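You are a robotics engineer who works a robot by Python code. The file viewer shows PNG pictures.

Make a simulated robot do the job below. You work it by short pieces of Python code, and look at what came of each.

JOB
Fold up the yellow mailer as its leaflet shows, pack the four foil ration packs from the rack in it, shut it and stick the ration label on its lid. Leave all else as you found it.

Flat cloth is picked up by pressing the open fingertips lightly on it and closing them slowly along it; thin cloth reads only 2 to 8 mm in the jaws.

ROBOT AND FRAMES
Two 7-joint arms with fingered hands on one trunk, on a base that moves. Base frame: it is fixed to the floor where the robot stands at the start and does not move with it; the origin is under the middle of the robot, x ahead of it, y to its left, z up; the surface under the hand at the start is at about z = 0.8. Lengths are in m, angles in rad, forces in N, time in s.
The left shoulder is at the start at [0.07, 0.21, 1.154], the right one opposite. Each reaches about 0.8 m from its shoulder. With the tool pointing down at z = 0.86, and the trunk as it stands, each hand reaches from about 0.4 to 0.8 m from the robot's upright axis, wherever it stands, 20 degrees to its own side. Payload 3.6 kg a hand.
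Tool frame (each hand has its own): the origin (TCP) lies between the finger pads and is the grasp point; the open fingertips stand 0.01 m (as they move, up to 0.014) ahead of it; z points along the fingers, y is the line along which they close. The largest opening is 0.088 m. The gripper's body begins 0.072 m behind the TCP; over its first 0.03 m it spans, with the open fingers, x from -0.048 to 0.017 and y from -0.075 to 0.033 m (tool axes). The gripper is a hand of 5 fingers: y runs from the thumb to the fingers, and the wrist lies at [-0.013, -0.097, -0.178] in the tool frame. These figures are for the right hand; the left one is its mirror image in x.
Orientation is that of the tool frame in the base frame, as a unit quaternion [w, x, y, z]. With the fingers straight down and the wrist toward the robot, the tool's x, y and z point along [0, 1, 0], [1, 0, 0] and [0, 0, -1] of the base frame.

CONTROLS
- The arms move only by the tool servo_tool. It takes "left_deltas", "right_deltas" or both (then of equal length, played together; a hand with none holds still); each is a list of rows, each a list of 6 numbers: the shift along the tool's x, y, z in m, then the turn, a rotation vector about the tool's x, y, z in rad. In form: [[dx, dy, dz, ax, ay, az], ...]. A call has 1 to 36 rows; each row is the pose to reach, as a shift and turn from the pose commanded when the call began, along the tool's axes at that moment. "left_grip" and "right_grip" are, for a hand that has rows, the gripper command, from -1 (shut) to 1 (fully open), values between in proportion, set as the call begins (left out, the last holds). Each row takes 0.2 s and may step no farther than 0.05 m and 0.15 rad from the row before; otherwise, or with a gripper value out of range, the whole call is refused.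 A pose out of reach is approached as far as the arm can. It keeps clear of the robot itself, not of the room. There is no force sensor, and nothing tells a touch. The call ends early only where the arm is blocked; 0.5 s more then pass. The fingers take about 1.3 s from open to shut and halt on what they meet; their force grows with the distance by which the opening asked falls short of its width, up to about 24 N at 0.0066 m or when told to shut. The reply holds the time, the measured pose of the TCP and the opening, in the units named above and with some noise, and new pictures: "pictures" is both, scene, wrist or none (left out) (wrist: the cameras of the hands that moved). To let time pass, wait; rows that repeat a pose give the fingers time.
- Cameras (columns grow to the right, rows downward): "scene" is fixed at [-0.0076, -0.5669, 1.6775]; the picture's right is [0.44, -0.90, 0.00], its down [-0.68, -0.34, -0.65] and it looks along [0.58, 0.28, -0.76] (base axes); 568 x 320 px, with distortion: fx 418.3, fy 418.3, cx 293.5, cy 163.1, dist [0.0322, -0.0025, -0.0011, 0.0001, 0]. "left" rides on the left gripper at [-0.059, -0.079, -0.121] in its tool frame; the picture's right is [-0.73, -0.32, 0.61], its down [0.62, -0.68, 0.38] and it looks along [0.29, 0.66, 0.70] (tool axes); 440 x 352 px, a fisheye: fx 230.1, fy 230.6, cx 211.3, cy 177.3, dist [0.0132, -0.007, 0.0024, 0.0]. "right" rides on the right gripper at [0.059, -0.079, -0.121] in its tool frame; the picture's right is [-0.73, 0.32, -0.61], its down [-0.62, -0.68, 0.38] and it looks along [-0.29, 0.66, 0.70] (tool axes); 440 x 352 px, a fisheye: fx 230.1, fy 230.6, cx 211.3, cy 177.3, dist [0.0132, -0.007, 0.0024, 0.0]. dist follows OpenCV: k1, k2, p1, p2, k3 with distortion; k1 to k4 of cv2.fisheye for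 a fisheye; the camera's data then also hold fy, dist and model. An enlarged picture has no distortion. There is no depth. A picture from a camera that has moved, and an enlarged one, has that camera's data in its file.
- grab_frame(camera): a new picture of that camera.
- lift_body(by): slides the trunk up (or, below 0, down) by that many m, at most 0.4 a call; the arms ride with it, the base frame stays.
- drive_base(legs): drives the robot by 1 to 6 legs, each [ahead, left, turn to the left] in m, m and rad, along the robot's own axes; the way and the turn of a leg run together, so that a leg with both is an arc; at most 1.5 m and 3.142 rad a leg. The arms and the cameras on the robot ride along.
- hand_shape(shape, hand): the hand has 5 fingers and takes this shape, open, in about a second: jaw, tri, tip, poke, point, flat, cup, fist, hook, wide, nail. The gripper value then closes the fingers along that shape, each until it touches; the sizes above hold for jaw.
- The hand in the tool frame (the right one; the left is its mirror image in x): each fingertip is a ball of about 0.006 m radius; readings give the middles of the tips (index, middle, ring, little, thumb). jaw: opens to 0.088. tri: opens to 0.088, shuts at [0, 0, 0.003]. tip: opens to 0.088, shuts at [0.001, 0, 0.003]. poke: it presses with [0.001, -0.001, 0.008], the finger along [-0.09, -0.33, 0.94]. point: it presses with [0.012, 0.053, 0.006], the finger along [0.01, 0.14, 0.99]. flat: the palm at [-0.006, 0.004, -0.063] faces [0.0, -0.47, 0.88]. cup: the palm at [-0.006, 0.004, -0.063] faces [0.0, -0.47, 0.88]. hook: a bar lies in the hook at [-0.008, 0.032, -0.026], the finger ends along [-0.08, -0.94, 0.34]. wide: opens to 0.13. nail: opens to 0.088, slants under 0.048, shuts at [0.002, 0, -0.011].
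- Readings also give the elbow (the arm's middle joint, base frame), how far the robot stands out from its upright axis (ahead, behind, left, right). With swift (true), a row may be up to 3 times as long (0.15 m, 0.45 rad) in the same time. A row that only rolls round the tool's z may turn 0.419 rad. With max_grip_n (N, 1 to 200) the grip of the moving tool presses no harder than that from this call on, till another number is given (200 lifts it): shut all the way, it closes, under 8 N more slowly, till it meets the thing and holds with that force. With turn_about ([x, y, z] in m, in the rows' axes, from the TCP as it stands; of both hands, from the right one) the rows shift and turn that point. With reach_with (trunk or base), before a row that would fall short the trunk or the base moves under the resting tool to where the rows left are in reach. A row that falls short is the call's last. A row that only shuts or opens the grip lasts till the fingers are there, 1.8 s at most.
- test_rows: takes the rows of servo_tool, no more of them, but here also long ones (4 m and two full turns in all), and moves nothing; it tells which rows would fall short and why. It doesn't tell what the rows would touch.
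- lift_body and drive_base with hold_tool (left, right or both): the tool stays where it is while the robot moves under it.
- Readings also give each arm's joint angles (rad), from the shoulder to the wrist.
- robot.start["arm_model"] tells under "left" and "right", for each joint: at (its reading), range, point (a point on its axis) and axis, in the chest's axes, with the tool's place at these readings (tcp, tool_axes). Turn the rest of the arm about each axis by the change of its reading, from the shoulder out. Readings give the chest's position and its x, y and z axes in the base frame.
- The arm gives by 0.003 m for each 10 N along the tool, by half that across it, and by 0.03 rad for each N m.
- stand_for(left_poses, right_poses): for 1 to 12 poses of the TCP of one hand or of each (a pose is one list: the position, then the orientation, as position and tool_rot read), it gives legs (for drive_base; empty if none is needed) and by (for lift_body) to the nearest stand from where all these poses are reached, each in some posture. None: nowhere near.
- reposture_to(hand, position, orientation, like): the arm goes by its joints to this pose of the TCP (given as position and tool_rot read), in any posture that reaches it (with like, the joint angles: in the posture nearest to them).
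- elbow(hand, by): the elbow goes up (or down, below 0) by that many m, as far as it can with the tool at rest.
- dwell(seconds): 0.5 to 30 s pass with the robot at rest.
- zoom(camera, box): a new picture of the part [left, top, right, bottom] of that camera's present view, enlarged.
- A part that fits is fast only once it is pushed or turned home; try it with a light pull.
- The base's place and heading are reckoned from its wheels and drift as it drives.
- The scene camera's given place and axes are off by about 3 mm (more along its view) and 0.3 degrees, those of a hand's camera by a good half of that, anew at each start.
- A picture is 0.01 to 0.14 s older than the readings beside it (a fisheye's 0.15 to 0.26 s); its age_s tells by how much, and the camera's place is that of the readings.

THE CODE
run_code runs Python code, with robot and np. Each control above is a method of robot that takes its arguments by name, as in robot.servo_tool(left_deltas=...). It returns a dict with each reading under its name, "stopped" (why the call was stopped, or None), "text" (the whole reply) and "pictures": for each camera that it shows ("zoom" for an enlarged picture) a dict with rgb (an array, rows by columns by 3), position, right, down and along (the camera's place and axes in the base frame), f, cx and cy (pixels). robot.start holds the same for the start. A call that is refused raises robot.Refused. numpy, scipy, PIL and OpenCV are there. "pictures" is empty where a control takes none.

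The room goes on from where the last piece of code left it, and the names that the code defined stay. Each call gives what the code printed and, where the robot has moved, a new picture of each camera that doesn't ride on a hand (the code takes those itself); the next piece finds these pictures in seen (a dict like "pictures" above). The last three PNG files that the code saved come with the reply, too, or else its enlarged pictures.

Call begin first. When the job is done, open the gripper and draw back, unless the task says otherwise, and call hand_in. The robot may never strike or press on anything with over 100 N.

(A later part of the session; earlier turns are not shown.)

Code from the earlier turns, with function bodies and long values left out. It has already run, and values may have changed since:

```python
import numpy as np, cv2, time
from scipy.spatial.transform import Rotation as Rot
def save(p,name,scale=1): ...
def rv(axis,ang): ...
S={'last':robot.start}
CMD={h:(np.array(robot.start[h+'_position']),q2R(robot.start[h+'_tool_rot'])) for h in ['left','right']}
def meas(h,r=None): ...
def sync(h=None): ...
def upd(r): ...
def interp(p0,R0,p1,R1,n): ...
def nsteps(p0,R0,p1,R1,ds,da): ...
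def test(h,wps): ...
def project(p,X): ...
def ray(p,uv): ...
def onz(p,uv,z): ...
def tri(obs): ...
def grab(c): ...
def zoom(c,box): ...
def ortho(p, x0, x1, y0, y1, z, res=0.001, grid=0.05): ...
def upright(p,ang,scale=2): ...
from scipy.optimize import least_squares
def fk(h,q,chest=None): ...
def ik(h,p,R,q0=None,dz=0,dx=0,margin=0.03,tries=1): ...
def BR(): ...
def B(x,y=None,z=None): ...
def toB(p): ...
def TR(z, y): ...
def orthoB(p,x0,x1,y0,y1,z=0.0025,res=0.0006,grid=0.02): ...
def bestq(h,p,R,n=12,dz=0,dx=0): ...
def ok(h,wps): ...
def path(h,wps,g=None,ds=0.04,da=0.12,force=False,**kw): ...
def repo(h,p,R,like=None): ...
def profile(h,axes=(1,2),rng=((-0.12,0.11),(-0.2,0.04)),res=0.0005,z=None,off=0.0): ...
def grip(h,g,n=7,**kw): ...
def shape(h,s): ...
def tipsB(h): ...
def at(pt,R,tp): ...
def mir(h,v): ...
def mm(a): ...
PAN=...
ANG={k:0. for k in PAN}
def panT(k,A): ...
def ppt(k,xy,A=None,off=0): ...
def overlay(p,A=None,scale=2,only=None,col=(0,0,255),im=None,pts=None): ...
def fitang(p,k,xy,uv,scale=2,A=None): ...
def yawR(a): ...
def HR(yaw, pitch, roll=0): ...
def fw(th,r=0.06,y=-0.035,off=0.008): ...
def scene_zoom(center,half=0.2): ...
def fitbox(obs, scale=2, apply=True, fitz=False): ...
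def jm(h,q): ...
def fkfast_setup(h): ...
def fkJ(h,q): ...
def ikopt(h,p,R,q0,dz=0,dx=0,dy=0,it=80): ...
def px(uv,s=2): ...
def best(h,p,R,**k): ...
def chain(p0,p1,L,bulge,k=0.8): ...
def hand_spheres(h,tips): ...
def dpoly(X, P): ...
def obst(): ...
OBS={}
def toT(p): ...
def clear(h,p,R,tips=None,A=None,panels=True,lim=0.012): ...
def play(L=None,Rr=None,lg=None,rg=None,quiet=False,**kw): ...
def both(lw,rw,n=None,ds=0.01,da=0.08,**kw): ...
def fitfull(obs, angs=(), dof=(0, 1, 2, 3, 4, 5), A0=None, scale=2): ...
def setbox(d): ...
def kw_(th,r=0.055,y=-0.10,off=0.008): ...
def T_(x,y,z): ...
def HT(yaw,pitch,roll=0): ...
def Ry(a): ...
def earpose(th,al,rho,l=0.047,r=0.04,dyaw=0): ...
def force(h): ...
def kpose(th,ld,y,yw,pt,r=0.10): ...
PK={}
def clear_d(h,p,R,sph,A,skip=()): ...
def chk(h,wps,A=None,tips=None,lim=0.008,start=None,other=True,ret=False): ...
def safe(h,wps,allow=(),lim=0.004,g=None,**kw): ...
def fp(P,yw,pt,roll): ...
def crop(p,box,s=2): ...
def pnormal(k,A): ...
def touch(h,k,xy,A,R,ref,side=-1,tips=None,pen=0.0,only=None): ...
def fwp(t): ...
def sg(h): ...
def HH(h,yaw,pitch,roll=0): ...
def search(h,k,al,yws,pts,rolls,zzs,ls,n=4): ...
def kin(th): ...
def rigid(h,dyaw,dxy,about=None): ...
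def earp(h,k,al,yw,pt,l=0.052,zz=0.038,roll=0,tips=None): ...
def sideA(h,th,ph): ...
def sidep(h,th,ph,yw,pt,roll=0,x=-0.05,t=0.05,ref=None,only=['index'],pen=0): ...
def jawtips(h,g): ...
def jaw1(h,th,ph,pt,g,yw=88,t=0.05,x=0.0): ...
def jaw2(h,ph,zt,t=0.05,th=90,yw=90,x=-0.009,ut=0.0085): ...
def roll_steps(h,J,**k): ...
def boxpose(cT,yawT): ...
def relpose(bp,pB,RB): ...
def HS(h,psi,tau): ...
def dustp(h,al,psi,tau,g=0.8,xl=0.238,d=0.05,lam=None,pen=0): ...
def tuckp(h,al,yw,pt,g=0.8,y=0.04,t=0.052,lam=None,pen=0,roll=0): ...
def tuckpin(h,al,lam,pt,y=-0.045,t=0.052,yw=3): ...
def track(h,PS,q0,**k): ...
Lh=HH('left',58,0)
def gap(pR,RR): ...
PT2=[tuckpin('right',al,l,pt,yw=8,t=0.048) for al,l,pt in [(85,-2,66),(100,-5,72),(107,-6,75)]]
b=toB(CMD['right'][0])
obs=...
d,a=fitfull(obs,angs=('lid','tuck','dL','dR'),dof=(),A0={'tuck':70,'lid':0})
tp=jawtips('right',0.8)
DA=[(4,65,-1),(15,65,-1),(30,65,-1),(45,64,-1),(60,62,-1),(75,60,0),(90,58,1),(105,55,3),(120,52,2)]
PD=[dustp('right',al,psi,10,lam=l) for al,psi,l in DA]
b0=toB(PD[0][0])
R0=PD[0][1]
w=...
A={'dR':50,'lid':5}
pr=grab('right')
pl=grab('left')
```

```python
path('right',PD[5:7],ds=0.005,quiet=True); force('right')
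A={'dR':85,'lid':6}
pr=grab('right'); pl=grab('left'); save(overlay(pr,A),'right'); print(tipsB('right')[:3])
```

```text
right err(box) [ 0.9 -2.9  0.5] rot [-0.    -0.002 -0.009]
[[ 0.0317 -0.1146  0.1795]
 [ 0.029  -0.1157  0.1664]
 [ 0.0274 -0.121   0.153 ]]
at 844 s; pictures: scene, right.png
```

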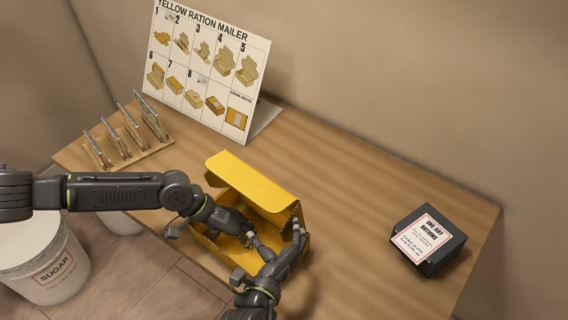

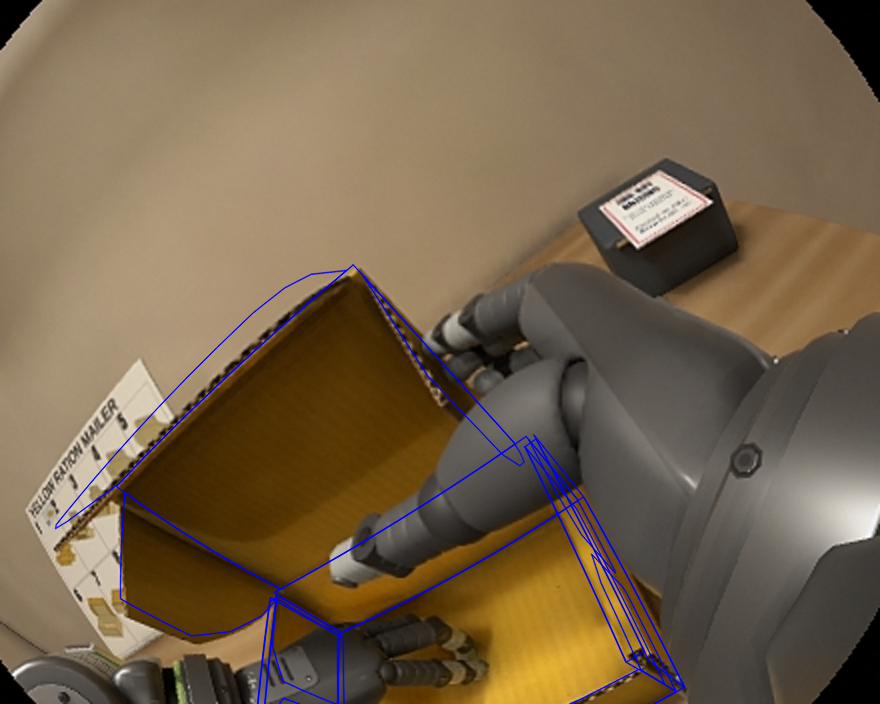

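```python
Q=[dustp('right',al,psi,10,lam=l) for al,psi,l in [(106,55,4),(122,52,2)]]
path('right',Q,ds=0.005,quiet=True); force('right')
pr0=grab('right'); save(overlay(pr0,{'dR':120,'lid':4}),'right0')
Qb=[dustp('right',al,psi,10,lam=l) for al,psi,l in [(100,55,3),(80,58,3),(60,60,2)]]
bb=toB(Qb[-1][0]); Qb.append((B(bb[0]-0.02,bb[1]-0.03,bb[2]),Qb[-1][1]))
path('right',Qb,ds=0.01,quiet=True); upd(robot.dwell(seconds=0.7))
A={'dR':82,'lid':2}
pl=grab('left'); pr=grab('right'); save(overlay(pl,A),'left'); save(overlay(pr,A),'right')
```

```text
right err(box) [-1.8 -0.5  1.8] rot [ 0.002 -0.004  0.002]
at 850 s; pictures: scene, right0.png, left.png, right.png
```

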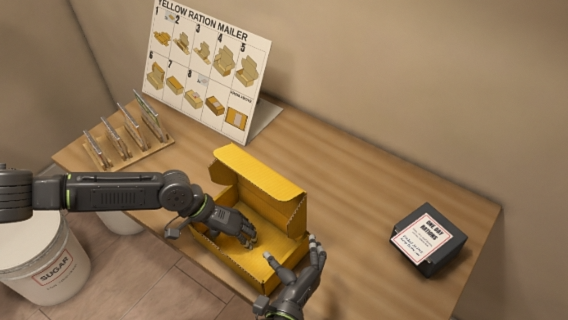

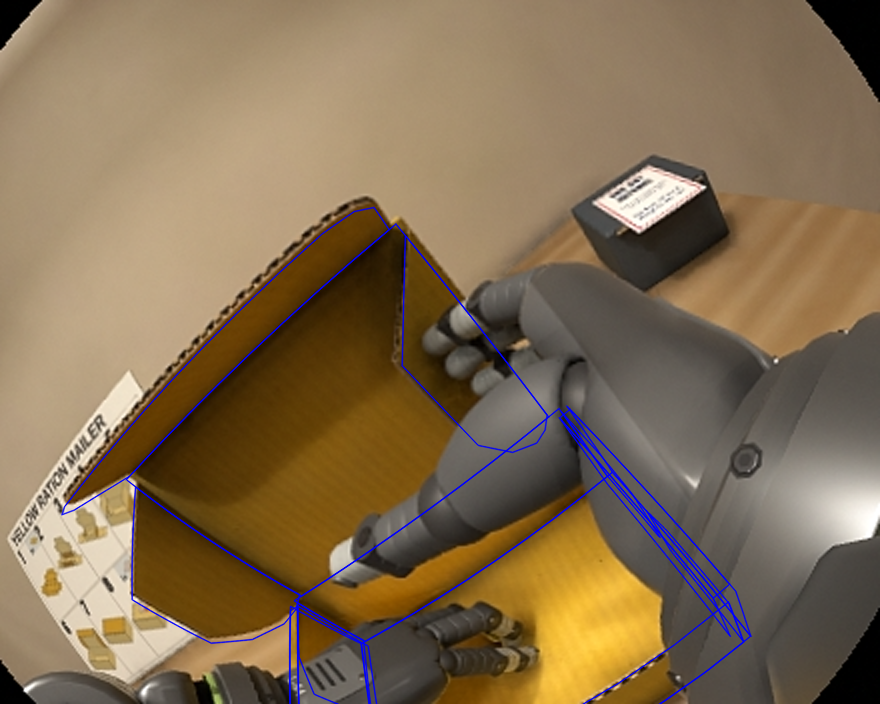

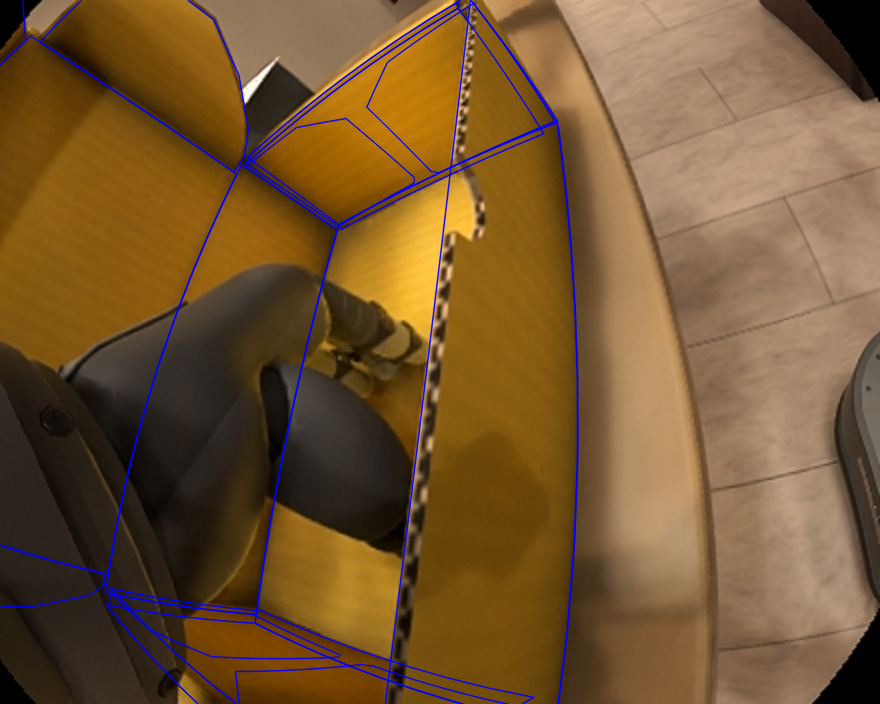

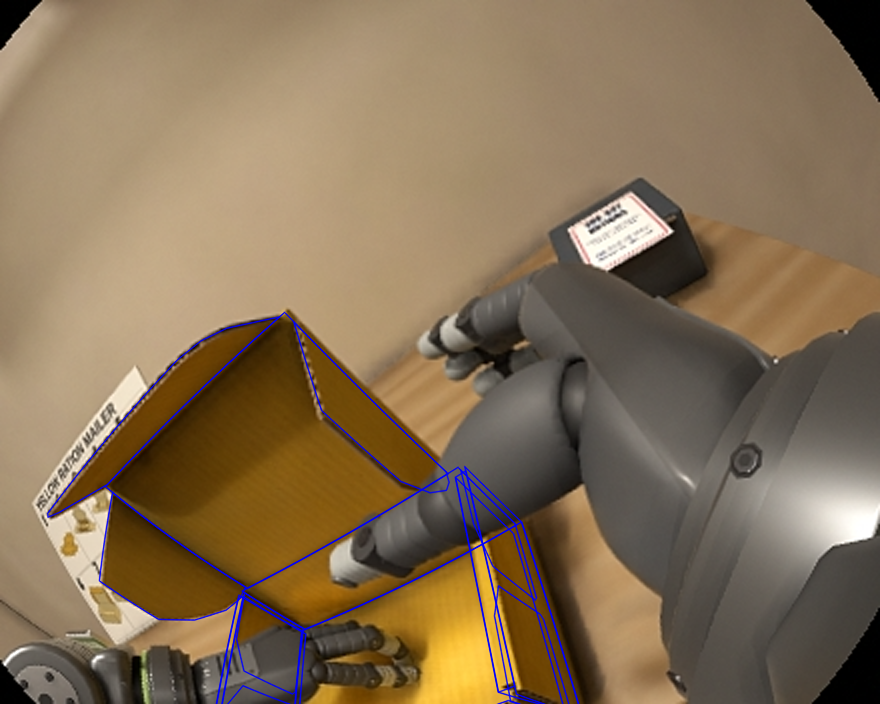

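```python
ANG.update({'dR':84,'dL':83.5,'lid':2.5,'tuck':68.5})
safe('right',[(B(-0.06,-0.24,0.18),CMD['right'][1])],ds=0.03,quiet=True)
path('left',[(B(-0.028,0.03,0.025),Lh)],ds=0.008,quiet=True); sync('left')
safe('left',[(B(-0.032,0.032,0.105),Lh),(B(-0.09,0.10,0.15),Lh)],ds=0.02,quiet=True)
shape('left','jaw'); grip('left',-0.1,n=5,quiet=True)
print(PK)
pv=T_(-0.04,0.33,0.22); Rv=HT(-5,10)
print(test('left',[(pv,Rv)]).split('\n')[0], best('left',pv,Rv)[:3],S['last']['left_joint angles'],S['last']['chest position'])
for k in PK:
    P=OBS[k]; c=(P[0]+P[1])/2-[0,0,0.025]
    for pt in (0,10): print(k,toT(c).round(3),pt,[ (round(b[1],3),round(b[2],2)) for b in [best('left',c,HT(-15,pt),dz=dz) for dz in (0,-0.08,-0.14)]])
```

```text
chk right clear
chk left clear
{'rice': (array([0.5609, 0.1174, 0.916 ]), array([0.6163, 0.2406, 0.916 ])), 'oats': (array([0.513, 0.148, 0.902]), array([0.5637, 0.2571, 0.902 ])), 'cocoa': (array([0.467 , 0.1788, 0.885 ]), array([0.5127, 0.2749, 0.885 ])), 'bar': (array([0.4173, 0.2012, 0.868 ]), array([0.4632, 0.2964, 0.868 ]))}
every row is in reach (array([ 1.164 ,  1.0318, -1.4926,  1.8717,  0.6156, -0.7915,  0.9893]), np.float64(3.1401849173675503e-16), np.float64(0.6222030398611144)) [0.771, 0.644, -1.147, 1.812, 1.079, -0.967, -0.222] [-0.135, -0.1532, 1.3129]
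rice [0.091 0.478 0.091] 0 [(np.float64(0.041), np.float64(0.44)), (np.float64(0.018), np.float64(0.0)), (np.float64(0.0), np.float64(0.25))]
rice [0.091 0.478 0.091] 10 [(np.float64(0.029), np.float64(0.03)), (np.float64(0.0), np.float64(0.35)), (np.float64(0.0), np.float64(0.66))]
oats [0.038 0.494 0.077] 0 [(np.float64(0.013), np.float64(0.01)), (np.float64(0.0), np.float64(0.7)), (np.float64(0.0), np.float64(0.65))]
oats [0.038 0.494 0.077] 10 [(np.float64(0.0), np.float64(0.32)), (np.float64(0.0), np.float64(0.84)), (np.float64(0.0), np.float64(0.83))]
cocoa [-0.014  0.51   0.06 ] 0 [(np.float64(0.0), np.float64(0.62)), (np.float64(0.0), np.float64(0.8)), (np.float64(0.0), np.float64(0.72))]
cocoa [-0.014  0.51   0.06 ] 10 [(np.float64(0.0), np.float64(0.71)), (np.float64(0.0), np.float64(0.96)), (np.float64(0.0), np.float64(0.91))]
bar [-0.066  0.524  0.043] 0 [(np.float64(0.0), np.float64(0.86)), (np.float64(0.0), np.float64(0.89)), (np.float64(0.0), np.float64(0.79))]
bar [-0.066  0.524  0.043] 10 [(np.float64(0.0), np.float64(0.9)), (np.float64(0.0), np.float64(0.93)), (np.float64(0.0), np.float64(0.99))]
at 858 s; pictures: scene
```

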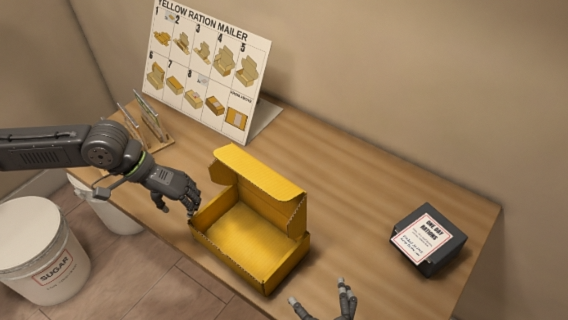

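```python
safe('right',[(B(-0.08,-0.27,0.32),HR(35,40))],ds=0.035,quiet=True)
safe('left',[(T_(-0.10,0.25,0.31),HT(-25,10))],ds=0.035,quiet=True)
r=upd(robot.lift_body(by=-0.12)); sync(); print(r['stopped'],r['chest position'])
safe('left',[(T_(-0.03,0.34,0.16),HT(-12,10))],ds=0.03,quiet=True)
k1=grab('left'); save(k1,'k1',2)
safe('left',[(T_(-0.08,0.44,0.18),HT(-15,5))],ds=0.03,quiet=True)
k2=grab('left'); save(k2,'k2',2)
```

```text
chk right clear
chk left clear
None [-0.136, -0.1525, 1.1933]
chk left clear
chk left clear
at 868 s; pictures: scene, k1.png, k2.png
```

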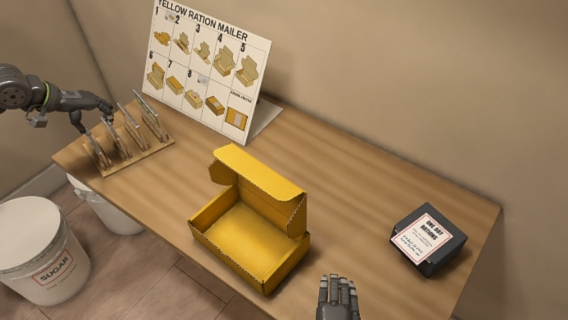

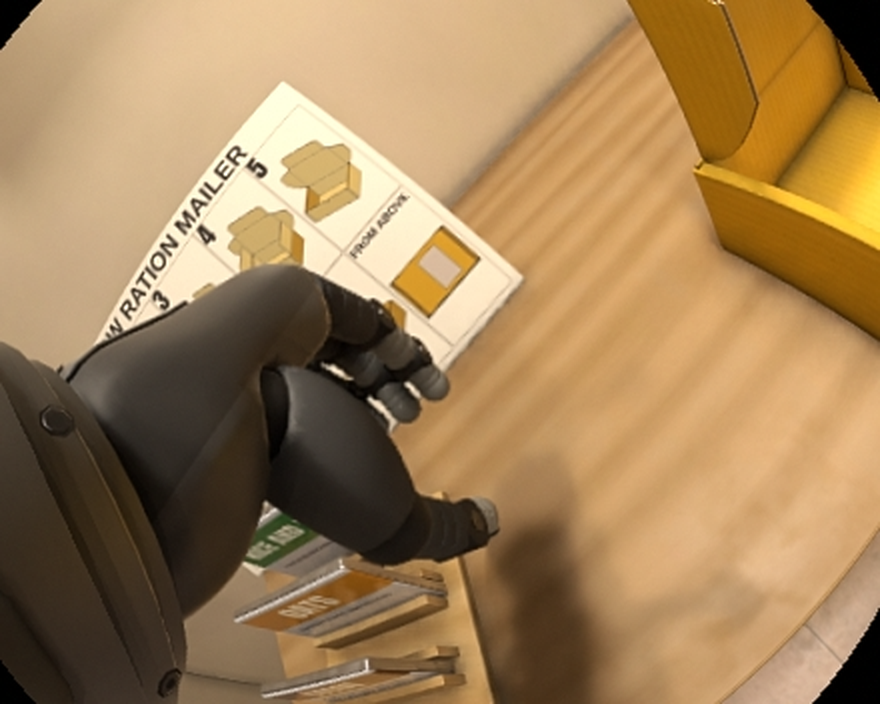

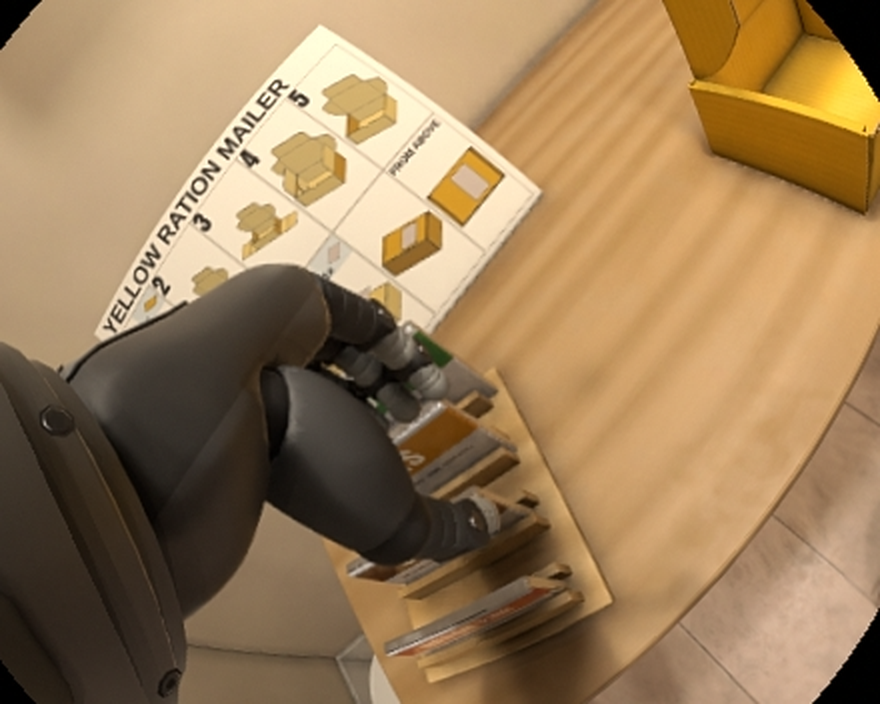

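```python
def ovw(p,pts,scale=2,im=None,col=(0,0,255)):
    if im is None: im=cv2.resize(np.ascontiguousarray(p['rgb']),None,fx=scale,fy=scale,interpolation=cv2.INTER_CUBIC)
    for u in (project(p,np.atleast_2d(pts))+0.5)*scale-0.5:
        if np.abs(u).max()<5000: cv2.drawMarker(im,(int(round(u[0])),int(round(u[1]))),col,cv2.MARKER_CROSS,9,1)
    return im
allp=np.array([q for k in PK for q in PK[k]])
safe('left',[(T_(-0.05,0.60,0.17),HT(-5,10))],ds=0.03,quiet=True)
k3=grab('left'); save(ovw(k3,allp,3),'k3')
safe('left',[(T_(-0.12,0.58,0.11),HT(5,25))],ds=0.03,quiet=True)
k4=grab('left'); save(ovw(k4,allp,3),'k4')
```

```text
chk left clear
chk left clear
at 871 s; pictures: scene, k3.png, k4.png
```

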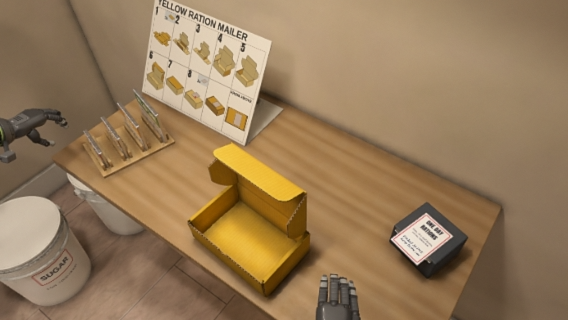

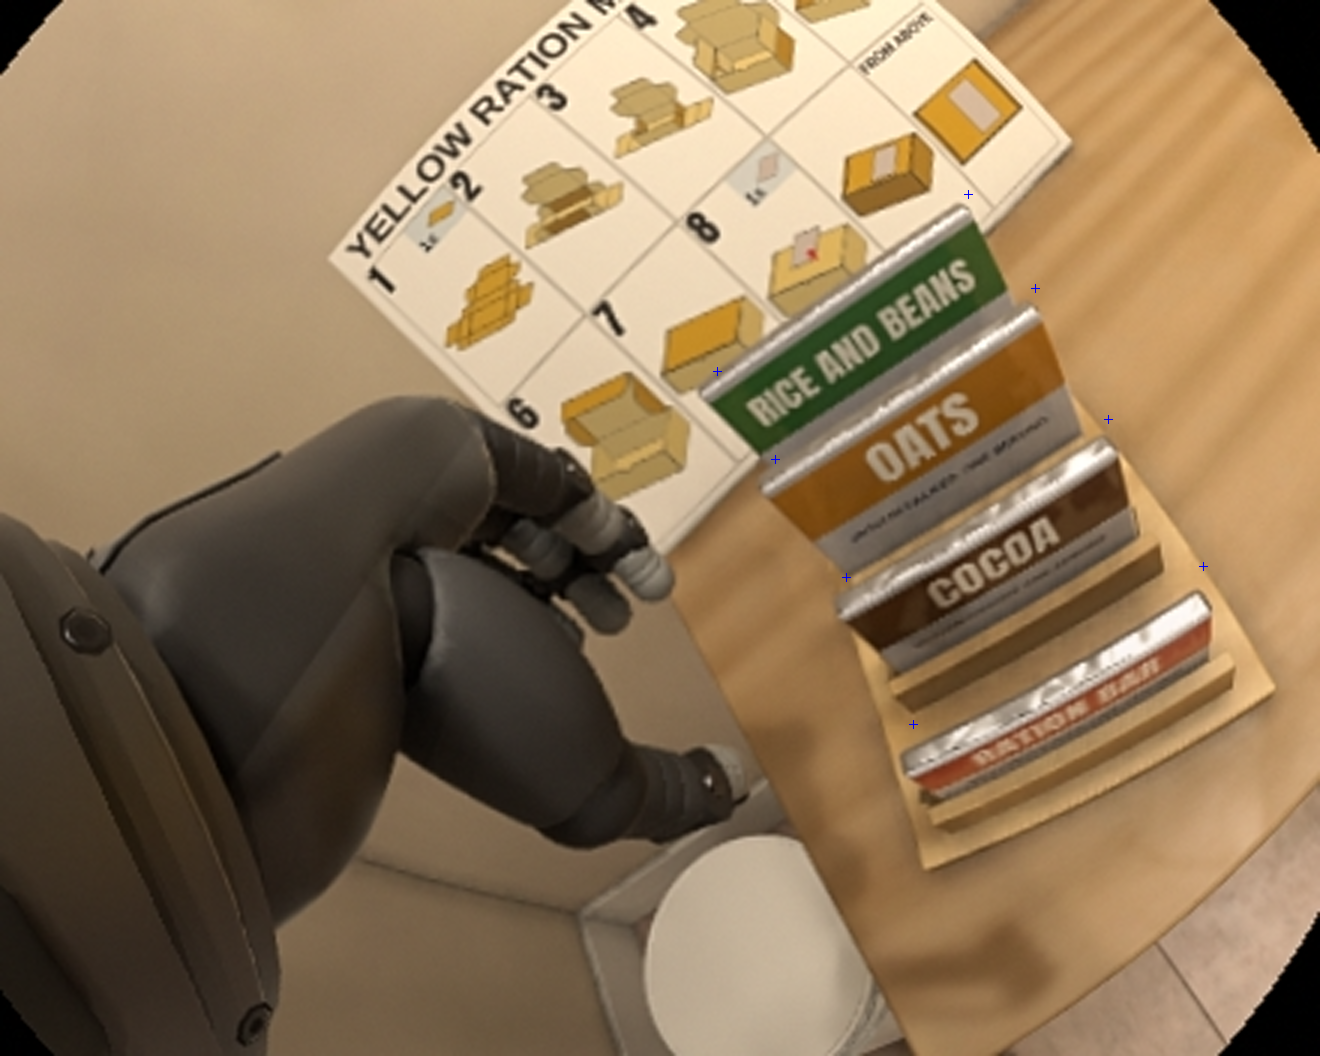

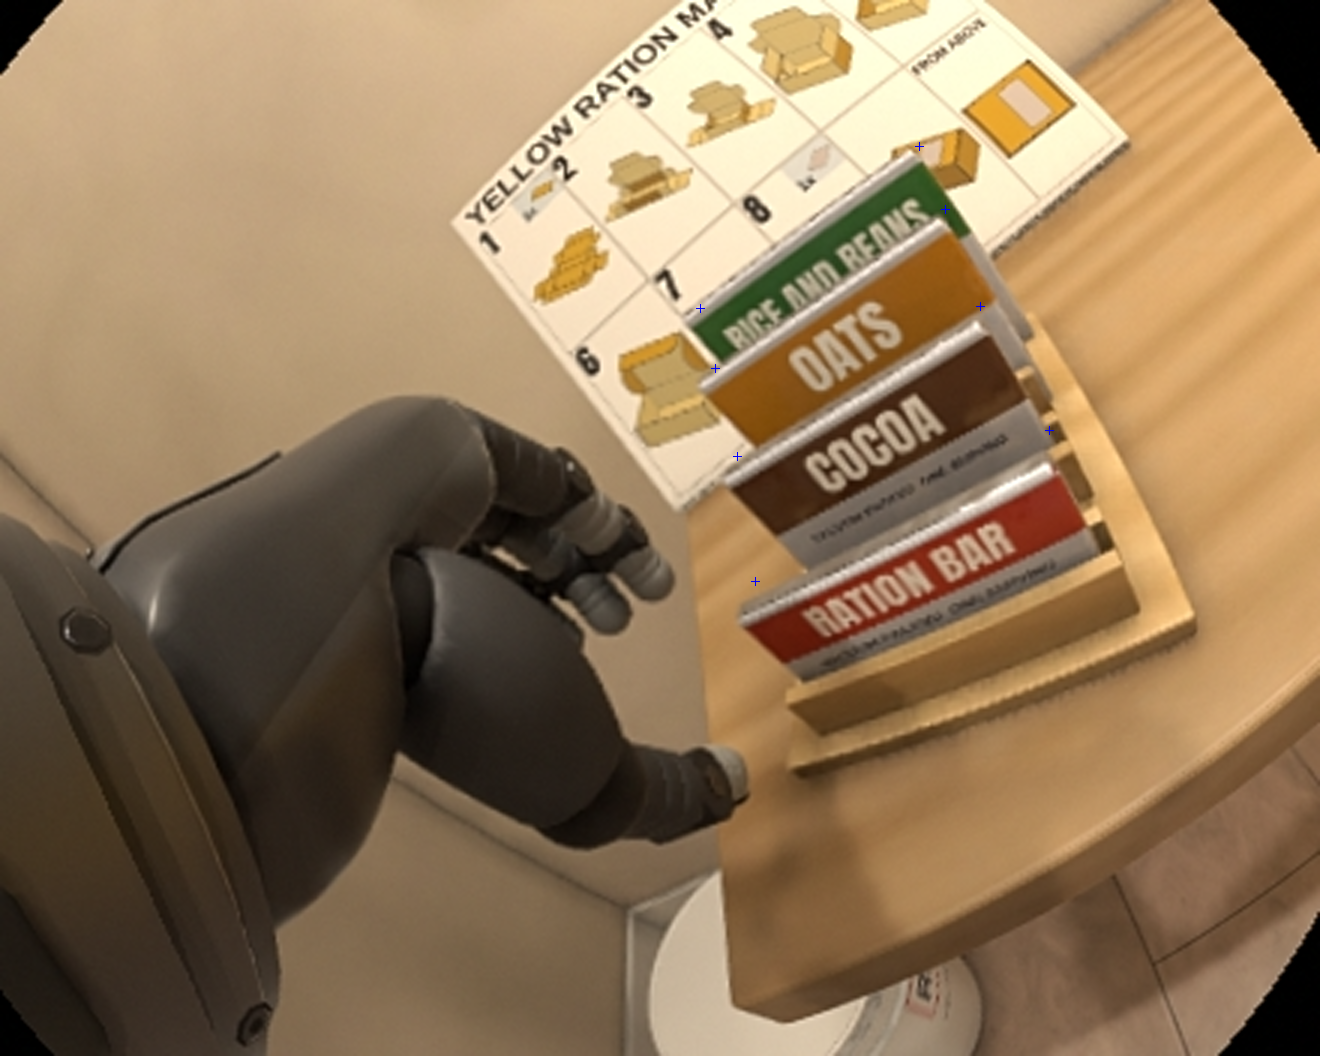

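```python
def tri2(L):
    A=np.zeros((3,3)); b=np.zeros(3); rs=[]
    for p,u,s in L:
        d=ray(p,px(u,s))[0]; d=d/np.linalg.norm(d); M=np.eye(3)-np.outer(d,d); A+=M; b+=M@p['position']; rs.append((M,p['position']))
    x=np.linalg.solve(A,b); return x,[round(float(np.linalg.norm(M@(x-o))*1000),1) for M,o in rs]
O={'rice':([(k3,(963,209),3),(k4,(911,156),3),(k2,(408,324),2)],[(k3,(702,393),3),(k4,(686,322),3)]),
'oats':([(k3,(1031,310),3),(k4,(941,221),3),(k1,(343,563),2),(k2,(447,405),2)],[(k3,(764,487),3),(k4,(702,383),3),(k1,(238,617),2)]),
'cocoa':([(k3,(1106,445),3),(k4,(979,324),3),(k1,(367,660),2)],[(k3,(840,605),3),(k4,(725,481),3),(k1,(264,693),2),(k2,(350,570),2)]),
'bar':([(k3,(1203,601),3),(k4,(1051,466),3),(k2,(531,581),2)],[(k3,(908,764),3),(k4,(742,612),3),(k2,(389,650),2)])}
PK2={}
for k,(a,b) in O.items():
    xa,ra=tri2(a); xb,rb=tri2(b); PK2[k]=(xa,xb); v=toT(xb)-toT(xa)
    print(k,toT(xa).round(4),toT(xb).round(4),ra,rb,'w',round(np.linalg.norm(v),4),'yaw',round(np.degrees(np.arctan2(-v[0],v[1])),1),'d',((xa+xb-PK[k][0]-PK[k][1])/2*1000).round(1))
for nm,L in {'baseFR':[(k3,(1273,686),3),(k4,(1194,617),3),(k2,(611,601),2)],'baseFL':[(k3,(925,868),3),(k4,(790,768),3),(k2,(429,681),2)],'railR':[(k3,(1234,668),3),(k4,(1125,565),3)],'leafletBR':[(k3,(1072,143),3),(k4,(1130,141),3),(k2,(541,191),2),(k1,(524,277),2)]}.items():
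    x,r_=tri2(L); print(nm,toT(x).round(4),r_)
save(zoom('left',[230,40,410,220]),'z',2)
```

```text
rice [0.0665 0.4228 0.1174] [0.1059 0.5539 0.1155] [0.1, 2.0, 1.9] [0.8, 0.8] w 0.1369 yaw -16.7 d [-3.5 10.9  0.4]
oats [0.0123 0.4449 0.103 ] [0.0451 0.5605 0.1037] [2.1, 2.1, 2.7, 3.1] [1.4, 1.6, 0.3] w 0.1202 yaw -15.8 d [-7.9 10.4  1.3]
cocoa [-0.0353  0.4668  0.0856] [-0.0091  0.569   0.0868] [0.9, 2.8, 2.5] [1.3, 1.9, 1.4, 0.7] w 0.1055 yaw -14.4 d [-7.3  9.   1.2]
bar [-0.0888  0.481   0.0649] [-0.0615  0.583   0.0685] [0.7, 1.4, 1.1] [0.7, 1.4, 0.9] w 0.1056 yaw -15.0 d [-7.8  9.2 -1.3]
baseFR [-0.116   0.4677  0.0089] [1.4, 2.4, 1.8]
baseFL [-0.0749  0.6095  0.0087] [0.4, 1.9, 1.7]
railR [-0.102   0.4773  0.0279] [1.4, 1.4]
leafletBR [0.1876 0.2401 0.0074] [1.3, 3.9, 1.0, 2.6]
at 871 s; pictures: z.png
```

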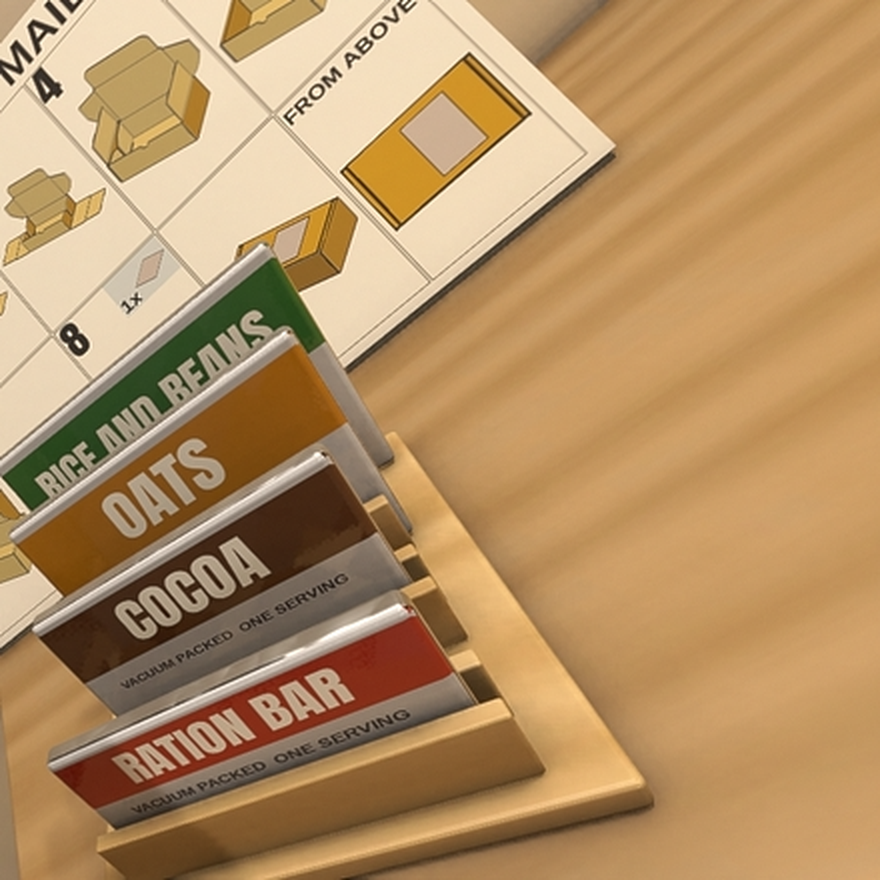

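```python
PK=PK2
for k,(a,b) in PK.items():
    OBS[k]=np.array([a,b,[b[0],b[1],0.8],[a[0],a[1],0.8]])
OBS['leaflet']=OBS['leaflet']+(T_(-0.004,0.013,0)-T_(0,0,0))
PD_={'rice':(0.136,0.107),'oats':(0.120,0.094),'cocoa':(0.106,0.077),'bar':(0.106,0.058)}
def packpts(k,dep):
    W,H=PD_[k]; X,Z=np.meshgrid(np.linspace(-W/2,W/2,9),np.linspace(-dep,H-dep,8)); return np.c_[X.ravel(),np.zeros(X.size),Z.ravel()]
def pchk(k,dep,wps,start=None,lim=0.015):
    P=packpts(k,dep); a=start or CMD['left']; worst={}
    polys={n:v for n,v in obst().items() if n!=k}; polys.update({n:B(ppt(n,PAN[n][2],ANG)) for n in PAN})
    for i,(p,R) in enumerate(wps):
        n=nsteps(*a,p,R,0.01,0.06)
        for j,(pp,RR) in enumerate(interp(*a,p,R,n)):
            W=P@RR.T+pp
            for nm,Q in polys.items():
                d=dpoly(W,Q).min()-0.006
                if d<worst.get(nm,(9,))[0]: worst[nm]=(d,i+(j+1)/n)
        a=(p,R)
    print('pack',' '.join('%s:%d@%.1f'%(n,round(v[0]*1000),v[1]) for n,v in worst.items() if v[0]<lim) or 'clear')
def pickpose(k,dep,pt=0):
    a,b=PK[k]; c=(a+b)/2-[0,0,dep]; return c,HT(-15.5,pt)
def placep(k,dep,phi,xb,zb,y=0.0,yw=0):
    R=HR(yw,phi); return at([xb,y,zb],R,[0,0,PD_[k][1]-dep]),R
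dep=0.021
pg,Rg=pickpose('rice',dep)
w1=[(T_(-0.05,0.55,0.17),HT(-10,10)),(pg+[0,0,0.06],Rg),(pg,Rg)]
chk('left',w1,lim=0.015); 
w2=[(pg+[0,0,0.04],Rg),(pg+[0,0,0.085]+(T_(-0.03,-0.13,0)-T_(0,0,0)),HT(-12,8)),placep('rice',dep,20,-0.045,0.10,y=0.18),placep('rice',dep,20,-0.04,0.10),placep('rice',dep,28,0.01,0.05),placep('rice',dep,36,0.062,0.012)]
print([toB(p).round(3) for p,R in w2])
pchk('rice',dep,w2,start=(pg,Rg)); chk('left',w2,start=(pg,Rg),tips=jawtips('left',-0.8),lim=0.015)
print(test('left',w1+w2).split('\n')[0])
print([round(float(best('left',p,R)[2]),2) for p,R in w1+w2])
```

```text
chk left clear
[array([0.095, 0.469, 0.135]), array([0.074, 0.337, 0.18 ]), array([-0.074,  0.18 ,  0.181]), array([-0.069, -0.   ,  0.181]), array([-0.03 ,  0.   ,  0.126]), array([0.011, 0.   , 0.082])]
pack base:4@6.0 K:7@6.0
chk left rice:ring4@0.2
left hand would fall short: row 3 (row 3: the arm is stretched; short by 0.01 m and 0.0 rad; another posture of the arm reaches the last pose; with reach_with the robot looks for a place from which the rows are in reach)
[0.76, 0.41, 0.09, 0.33, 0.69, 0.19, 0.01, 0.02, 0.24]
at 871 s; pictures: scene
```

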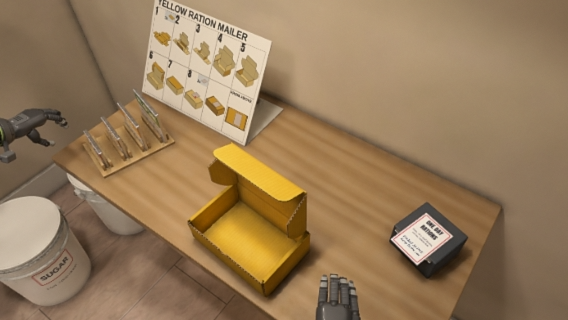

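```python
import copy
def with_stand(dx,dy,dpsi,f):
    old=S['last']; n=dict(old); cR=np.array(old['chest axes']).T
    n['chest position']=np.array(old['chest position'])+cR[:,0]*dx+cR[:,1]*dy; n['chest axes']=(rv([0,0,1],np.radians(dpsi))@cR).T
    S['last']=n
    try: return f()
    finally: S['last']=old
def mg(h,PS,dz,q0):
    out=[]
    for p,R in PS:
        q,e,m,el=ikopt(h,p,R,q0,dz=dz,it=50); out.append(m if e<0.002 else -e*10)
    return round(float(min(out)),2)
qa=[0.9,0.8,-1.2,1.3,0.3,-0.6,1.0]; qb=[0.4,0.4,-0.9,1.9,-0.4,-1.0,1.0]
for dx,dy,dps in [(0,0,0),(0,0,-12),(0,0,-22),(0,0.05,-22),(-0.04,0.06,-25),(0.03,0,-15)]:
    print((dx,dy,dps),with_stand(dx,dy,dps,lambda:([mg('left',[(pg,Rg)],dz,qa) for dz in (0,-0.05,-0.1)],[mg('left',w2[3:],dz,qb) for dz in (0,0.06,0.12)])))
```

```text
(0, 0, 0) ([-0.04, 0.38, 0.42], [-0.32, -0.4, 0.04])
(0, 0, -12) ([0.63, 0.55, 0.47], [-0.84, -0.22, 0.04])
(0, 0, -22) ([0.69, 0.59, 0.47], [-0.99, -0.21, 0.05])
(0, 0.05, -22) ([0.73, 0.62, 0.49], [-1.07, -0.4, 0.0])
(-0.04, 0.06, -25) ([0.69, 0.59, 0.48], [-0.93, -0.29, 0.01])
(0.03, 0, -15) ([0.7, 0.59, 0.48], [-0.98, -0.27, 0.04])
at 871 s; pictures: none, as the robot has not moved
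```

```python
for p,R in w2[3:]:
    for dz in (0,0.12):
        q,e,m,el=ikopt('left',p,R,qb,dz=dz); print(toB(p).round(3),dz,q.round(2),round(e,3),round(m,2))
def plw(yw,y=0.0): return [placep('rice',dep,32,-0.02,0.10,yw=yw*2,y=y),placep('rice',dep,35,0.02,0.05,yw=yw,y=y),placep('rice',dep,38,0.062,0.012,yw=yw*0.5,y=y)]
for yw in (0,-6):
  for dx,dy,dps in [(0,0,0),(0,0,-8),(-0.05,0,-8),(-0.03,-0.05,-8),(-0.06,0,-12)]:
    print(yw,(dx,dy,dps),with_stand(dx,dy,dps,lambda:([mg('left',[(pg,Rg)],dz,qa) for dz in (0,-0.05,-0.1)],[mg('left',plw(yw,0.01),dz,qb) for dz in (0,0.06,0.12)])))
```

```text
[-0.069 -0.     0.181] 0 [ 1.84  0.13 -2.06  2.1   0.58 -1.4   2.08] 0.0 0.01
[-0.069 -0.     0.181] 0.12 [ 0.47  0.19 -1.14  1.91 -0.32 -1.38  1.02] 0.0 0.03
[-0.03   0.     0.126] 0 [ 0.62  0.18 -1.15  1.92 -0.31 -1.39  1.04] 0.0 0.02
[-0.03   0.     0.126] 0.12 [ 0.55  0.21 -1.3   1.64 -0.49 -1.14  1.32] 0.0 0.27
[0.011 0.    0.082] 0 [ 0.68  0.2  -1.28  1.68 -0.49 -1.17  1.3 ] 0.0 0.24
[0.011 0.    0.082] 0.12 [ 0.61  0.13 -1.41  1.29 -0.73 -0.98  1.66] 0.0 0.44
0 (0, 0, 0) ([-0.04, 0.38, 0.42], [-0.06, 0.12, 0.23])
0 (0, 0, -8) ([0.6, 0.54, 0.46], [-0.04, 0.12, 0.23])
0 (-0.05, 0, -8) ([-0.35, -0.25, -0.2], [0.0, 0.14, 0.25])
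0 (-0.03, -0.05, -8) ([-0.36, -0.26, -0.21], [0.03, 0.19, 0.31])
0 (-0.06, 0, -12) ([-0.33, -0.23, -0.19], [0.01, 0.14, 0.26])
-6 (0, 0, 0) ([-0.04, 0.38, 0.42], [0.1, 0.27, 0.42])
-6 (0, 0, -8) ([0.6, 0.54, 0.46], [0.08, 0.25, 0.4])
-6 (-0.05, 0, -8) ([-0.35, -0.25, -0.2], [0.16, 0.32, 0.45])
-6 (-0.03, -0.05, -8) ([-0.36, -0.26, -0.21], [0.2, 0.32, 0.46])
-6 (-0.06, 0, -12) ([-0.33, -0.23, -0.19], [0.17, 0.32, 0.46])
at 871 s; pictures: none, as the robot has not moved
```

```python
safe('left',[(T_(-0.08,0.53,0.23),HT(-12,10))],ds=0.035,quiet=True)
r=upd(robot.lift_body(by=-0.05)); sync(); print(r['stopped'],r['chest position'],toB(meas('right')[0]))
w1=[(pg+[0,0,0.07],Rg),(pg+[0,0,0.045],Rg)]
print(test('left',w1+[(pg,Rg)]).split('\n')[0])
safe('left',w1,ds=0.025,quiet=True); force('left')
allp=np.array([q for k in PK for q in PK[k]])
k5=grab('left'); save(ovw(k5,allp,2),'k5'); save(scene_zoom(T_(0.04,0.5,0.1),0.16),'z',2)
```

```text
chk left clear
None [-0.1383, -0.1508, 1.1437] [-0.0762 -0.2701  0.1493]
every row is in reach
chk left clear
left err(box) [0.6 2.1 0.3] rot [-0.003 -0.    -0.002]
at 876 s; pictures: scene, k5.png, z.png
```

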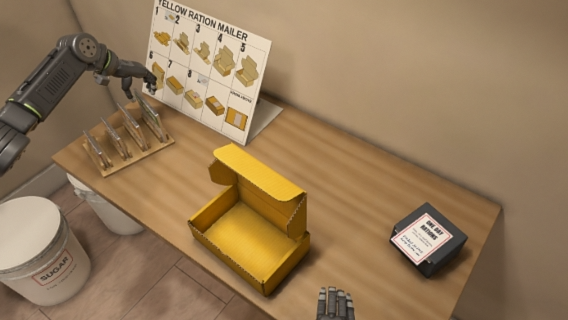

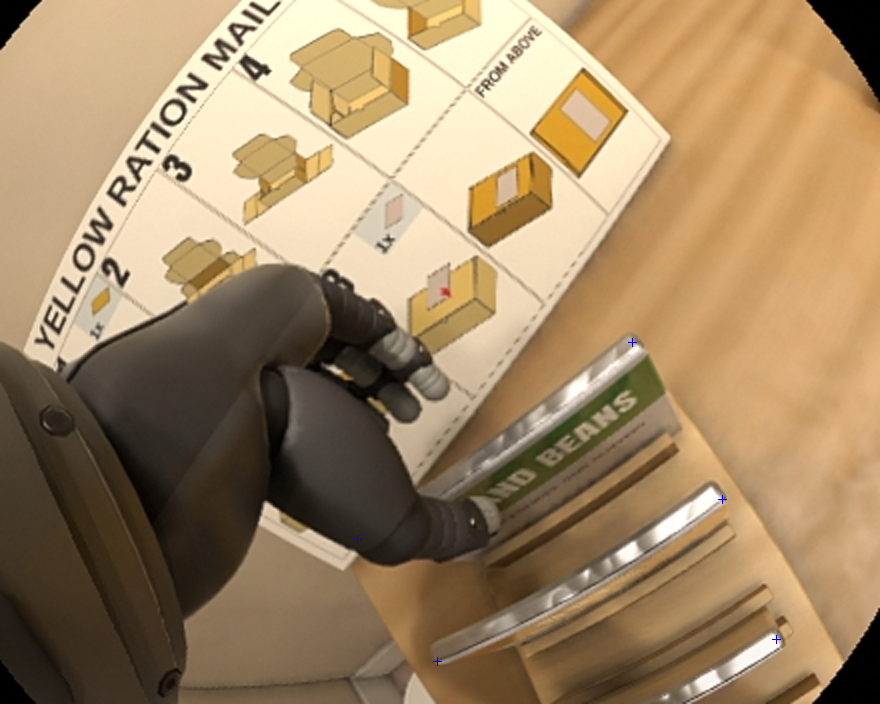

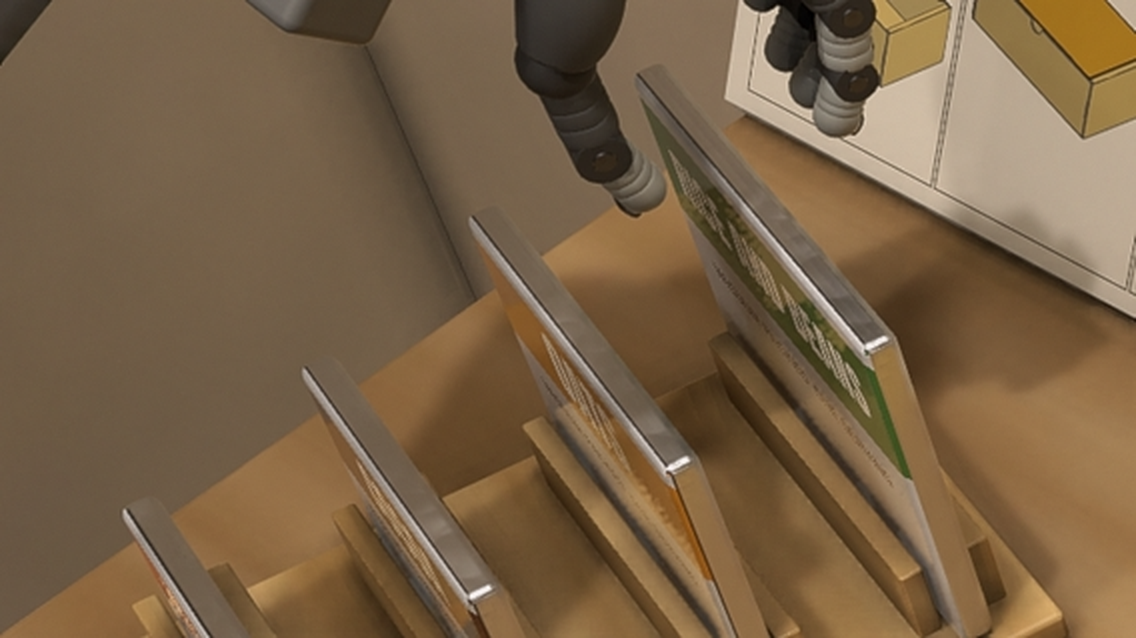

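```python
path('left',[(pg,Rg)],ds=0.012,quiet=True)
grip('left',-1,n=7,quiet=True,max_grip_n=14); print(S['last']['left_opening']); force('left')
path('left',[(pg+[0,0,0.045],Rg)],ds=0.008,quiet=True); print(S['last']['left_opening']); force('left')
k5=grab('left'); P=packpts('rice',dep); pm,Rm=meas('left'); save(ovw(k5,P@Rm.T+pm,2),'k5'); save(scene_zoom(T_(0.04,0.5,0.1),0.2),'z',2)
```

```text
0.0049
left err(box) [ 0.1  0.2 -0. ] rot [ 0.     0.    -0.006]
0.0048
left err(box) [ 1.1  1.2 -0.3] rot [0.    0.    0.002]
at 882 s; pictures: scene, k5.png, z.png
```

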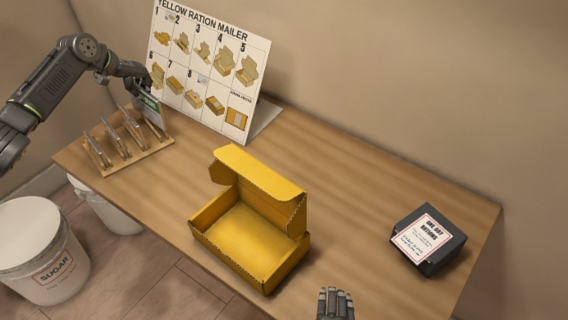

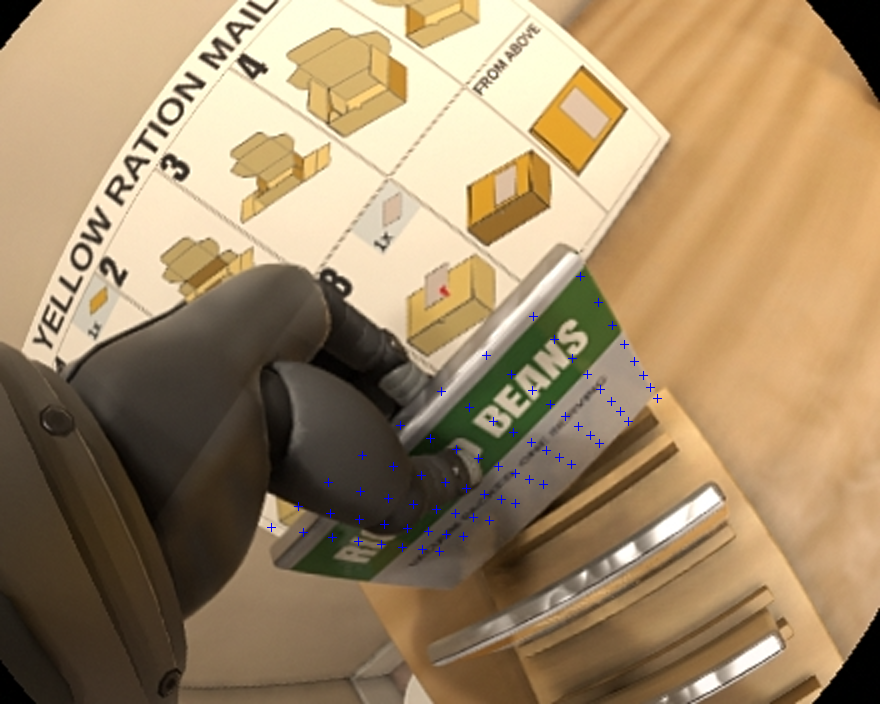

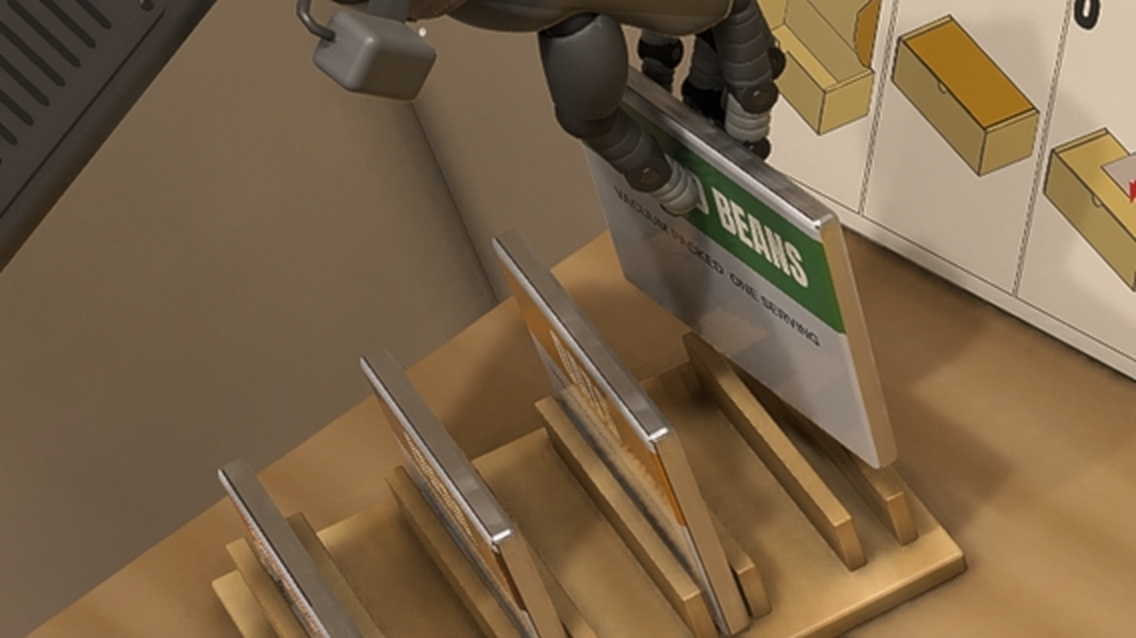

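```python
def fitpack(k,pic,uv,dep=0.021,scale=2,th=0.008):
    # uv: TR, TL (top face centre ends), BR, BL (front face lower corners); tool x points left for the left hand at yaw 0
    W,H=PD_[k]; pm,Rm=meas('left')
    L=np.array([[-W/2,0,-dep],[W/2,0,-dep],[-W/2,-th/2,H-dep],[W/2,-th/2,H-dep]])
    idx=[i for i,u in enumerate(uv) if u is not None]
    def f(v):
        R=Rot.from_rotvec(v[3:]).as_matrix(); X=(L[idx]@R.T+v[:3])@Rm.T+pm
        return np.r_[((project(pic,X)+0.5)*scale-0.5-np.array([uv[i] for i in idx])).ravel(),v[1]*3000,v[0]*500,v[2]*500]
    s=least_squares(f,np.zeros(6)); print('t',(s.x[:3]*1000).round(1),'rot',np.degrees(s.x[3:]).round(1),s.fun.round(0))
    return s.x[:3],Rot.from_rotvec(s.x[3:]).as_matrix()
tP,RP=fitpack('rice',k5,[(572,250),(275,562),(660,395),(455,590)])
print(meas('left')[1].T@BR()[:,1])
```

```text
t [-3.9 -2.9 -1. ] rot [  2.9   2.2 -11.3] [-3. -1.  4. -7. -4.  1.  0. -0. -9. -2. -0.]
[ 0.9801 -0.1987  0.    ]
at 882 s; pictures: none, as the robot has not moved
```

```python
HP={'t':tP,'R':RP}
_pp=packpts
def packpts(k,dep): return _pp(k,dep)@HP['R'].T+HP['t']
def toolfor(p,R): Rt=R@HP['R'].T; return p-Rt@HP['t'],Rt
rice_obs=OBS.pop('rice')
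w2=[(pg+[0,0,0.075]+(T_(-0.035,-0.15,0)-T_(0,0,0)),HT(-15,8)),(T_(-0.04,0.27,0.185),HT(-15,20))]
pchk('rice',dep,w2); safe('left',w2,ds=0.02,quiet=True); print(S['last']['left_opening'])
r=upd(robot.lift_body(by=0.14)); sync(); print(r['stopped'],r['chest position'],toB(meas('left')[0]))
w3=[toolfor(*placep('rice',dep,30,-0.045,0.11,y=0.13)),toolfor(*placep('rice',dep,32,-0.025,0.10))]
w4=[toolfor(*placep('rice',dep,35,0.02,0.05)),toolfor(*placep('rice',dep,38,0.061,0.012))]
pchk('rice',dep,w3+w4); chk('left',w3+w4,lim=0.015); print(test('left',w3+w4).split('\n')[0])
safe('left',w3,ds=0.02,quiet=True); print(S['last']['left_opening'])
k5=grab('left'); P=packpts('rice',dep); pm,Rm=meas('left'); save(ovw(k5,P@Rm.T+pm,2,im=overlay(k5),col=(255,0,0)),'k5')
```

```text
pack clear
chk left clear
0.004
None [-0.1371, -0.1527, 1.2813] [-0.0186  0.2406  0.3269]
pack base:4@4.0 K:8@4.0
chk left clear
every row is in reach
chk left clear
0.0041
at 892 s; pictures: scene, k5.png
```

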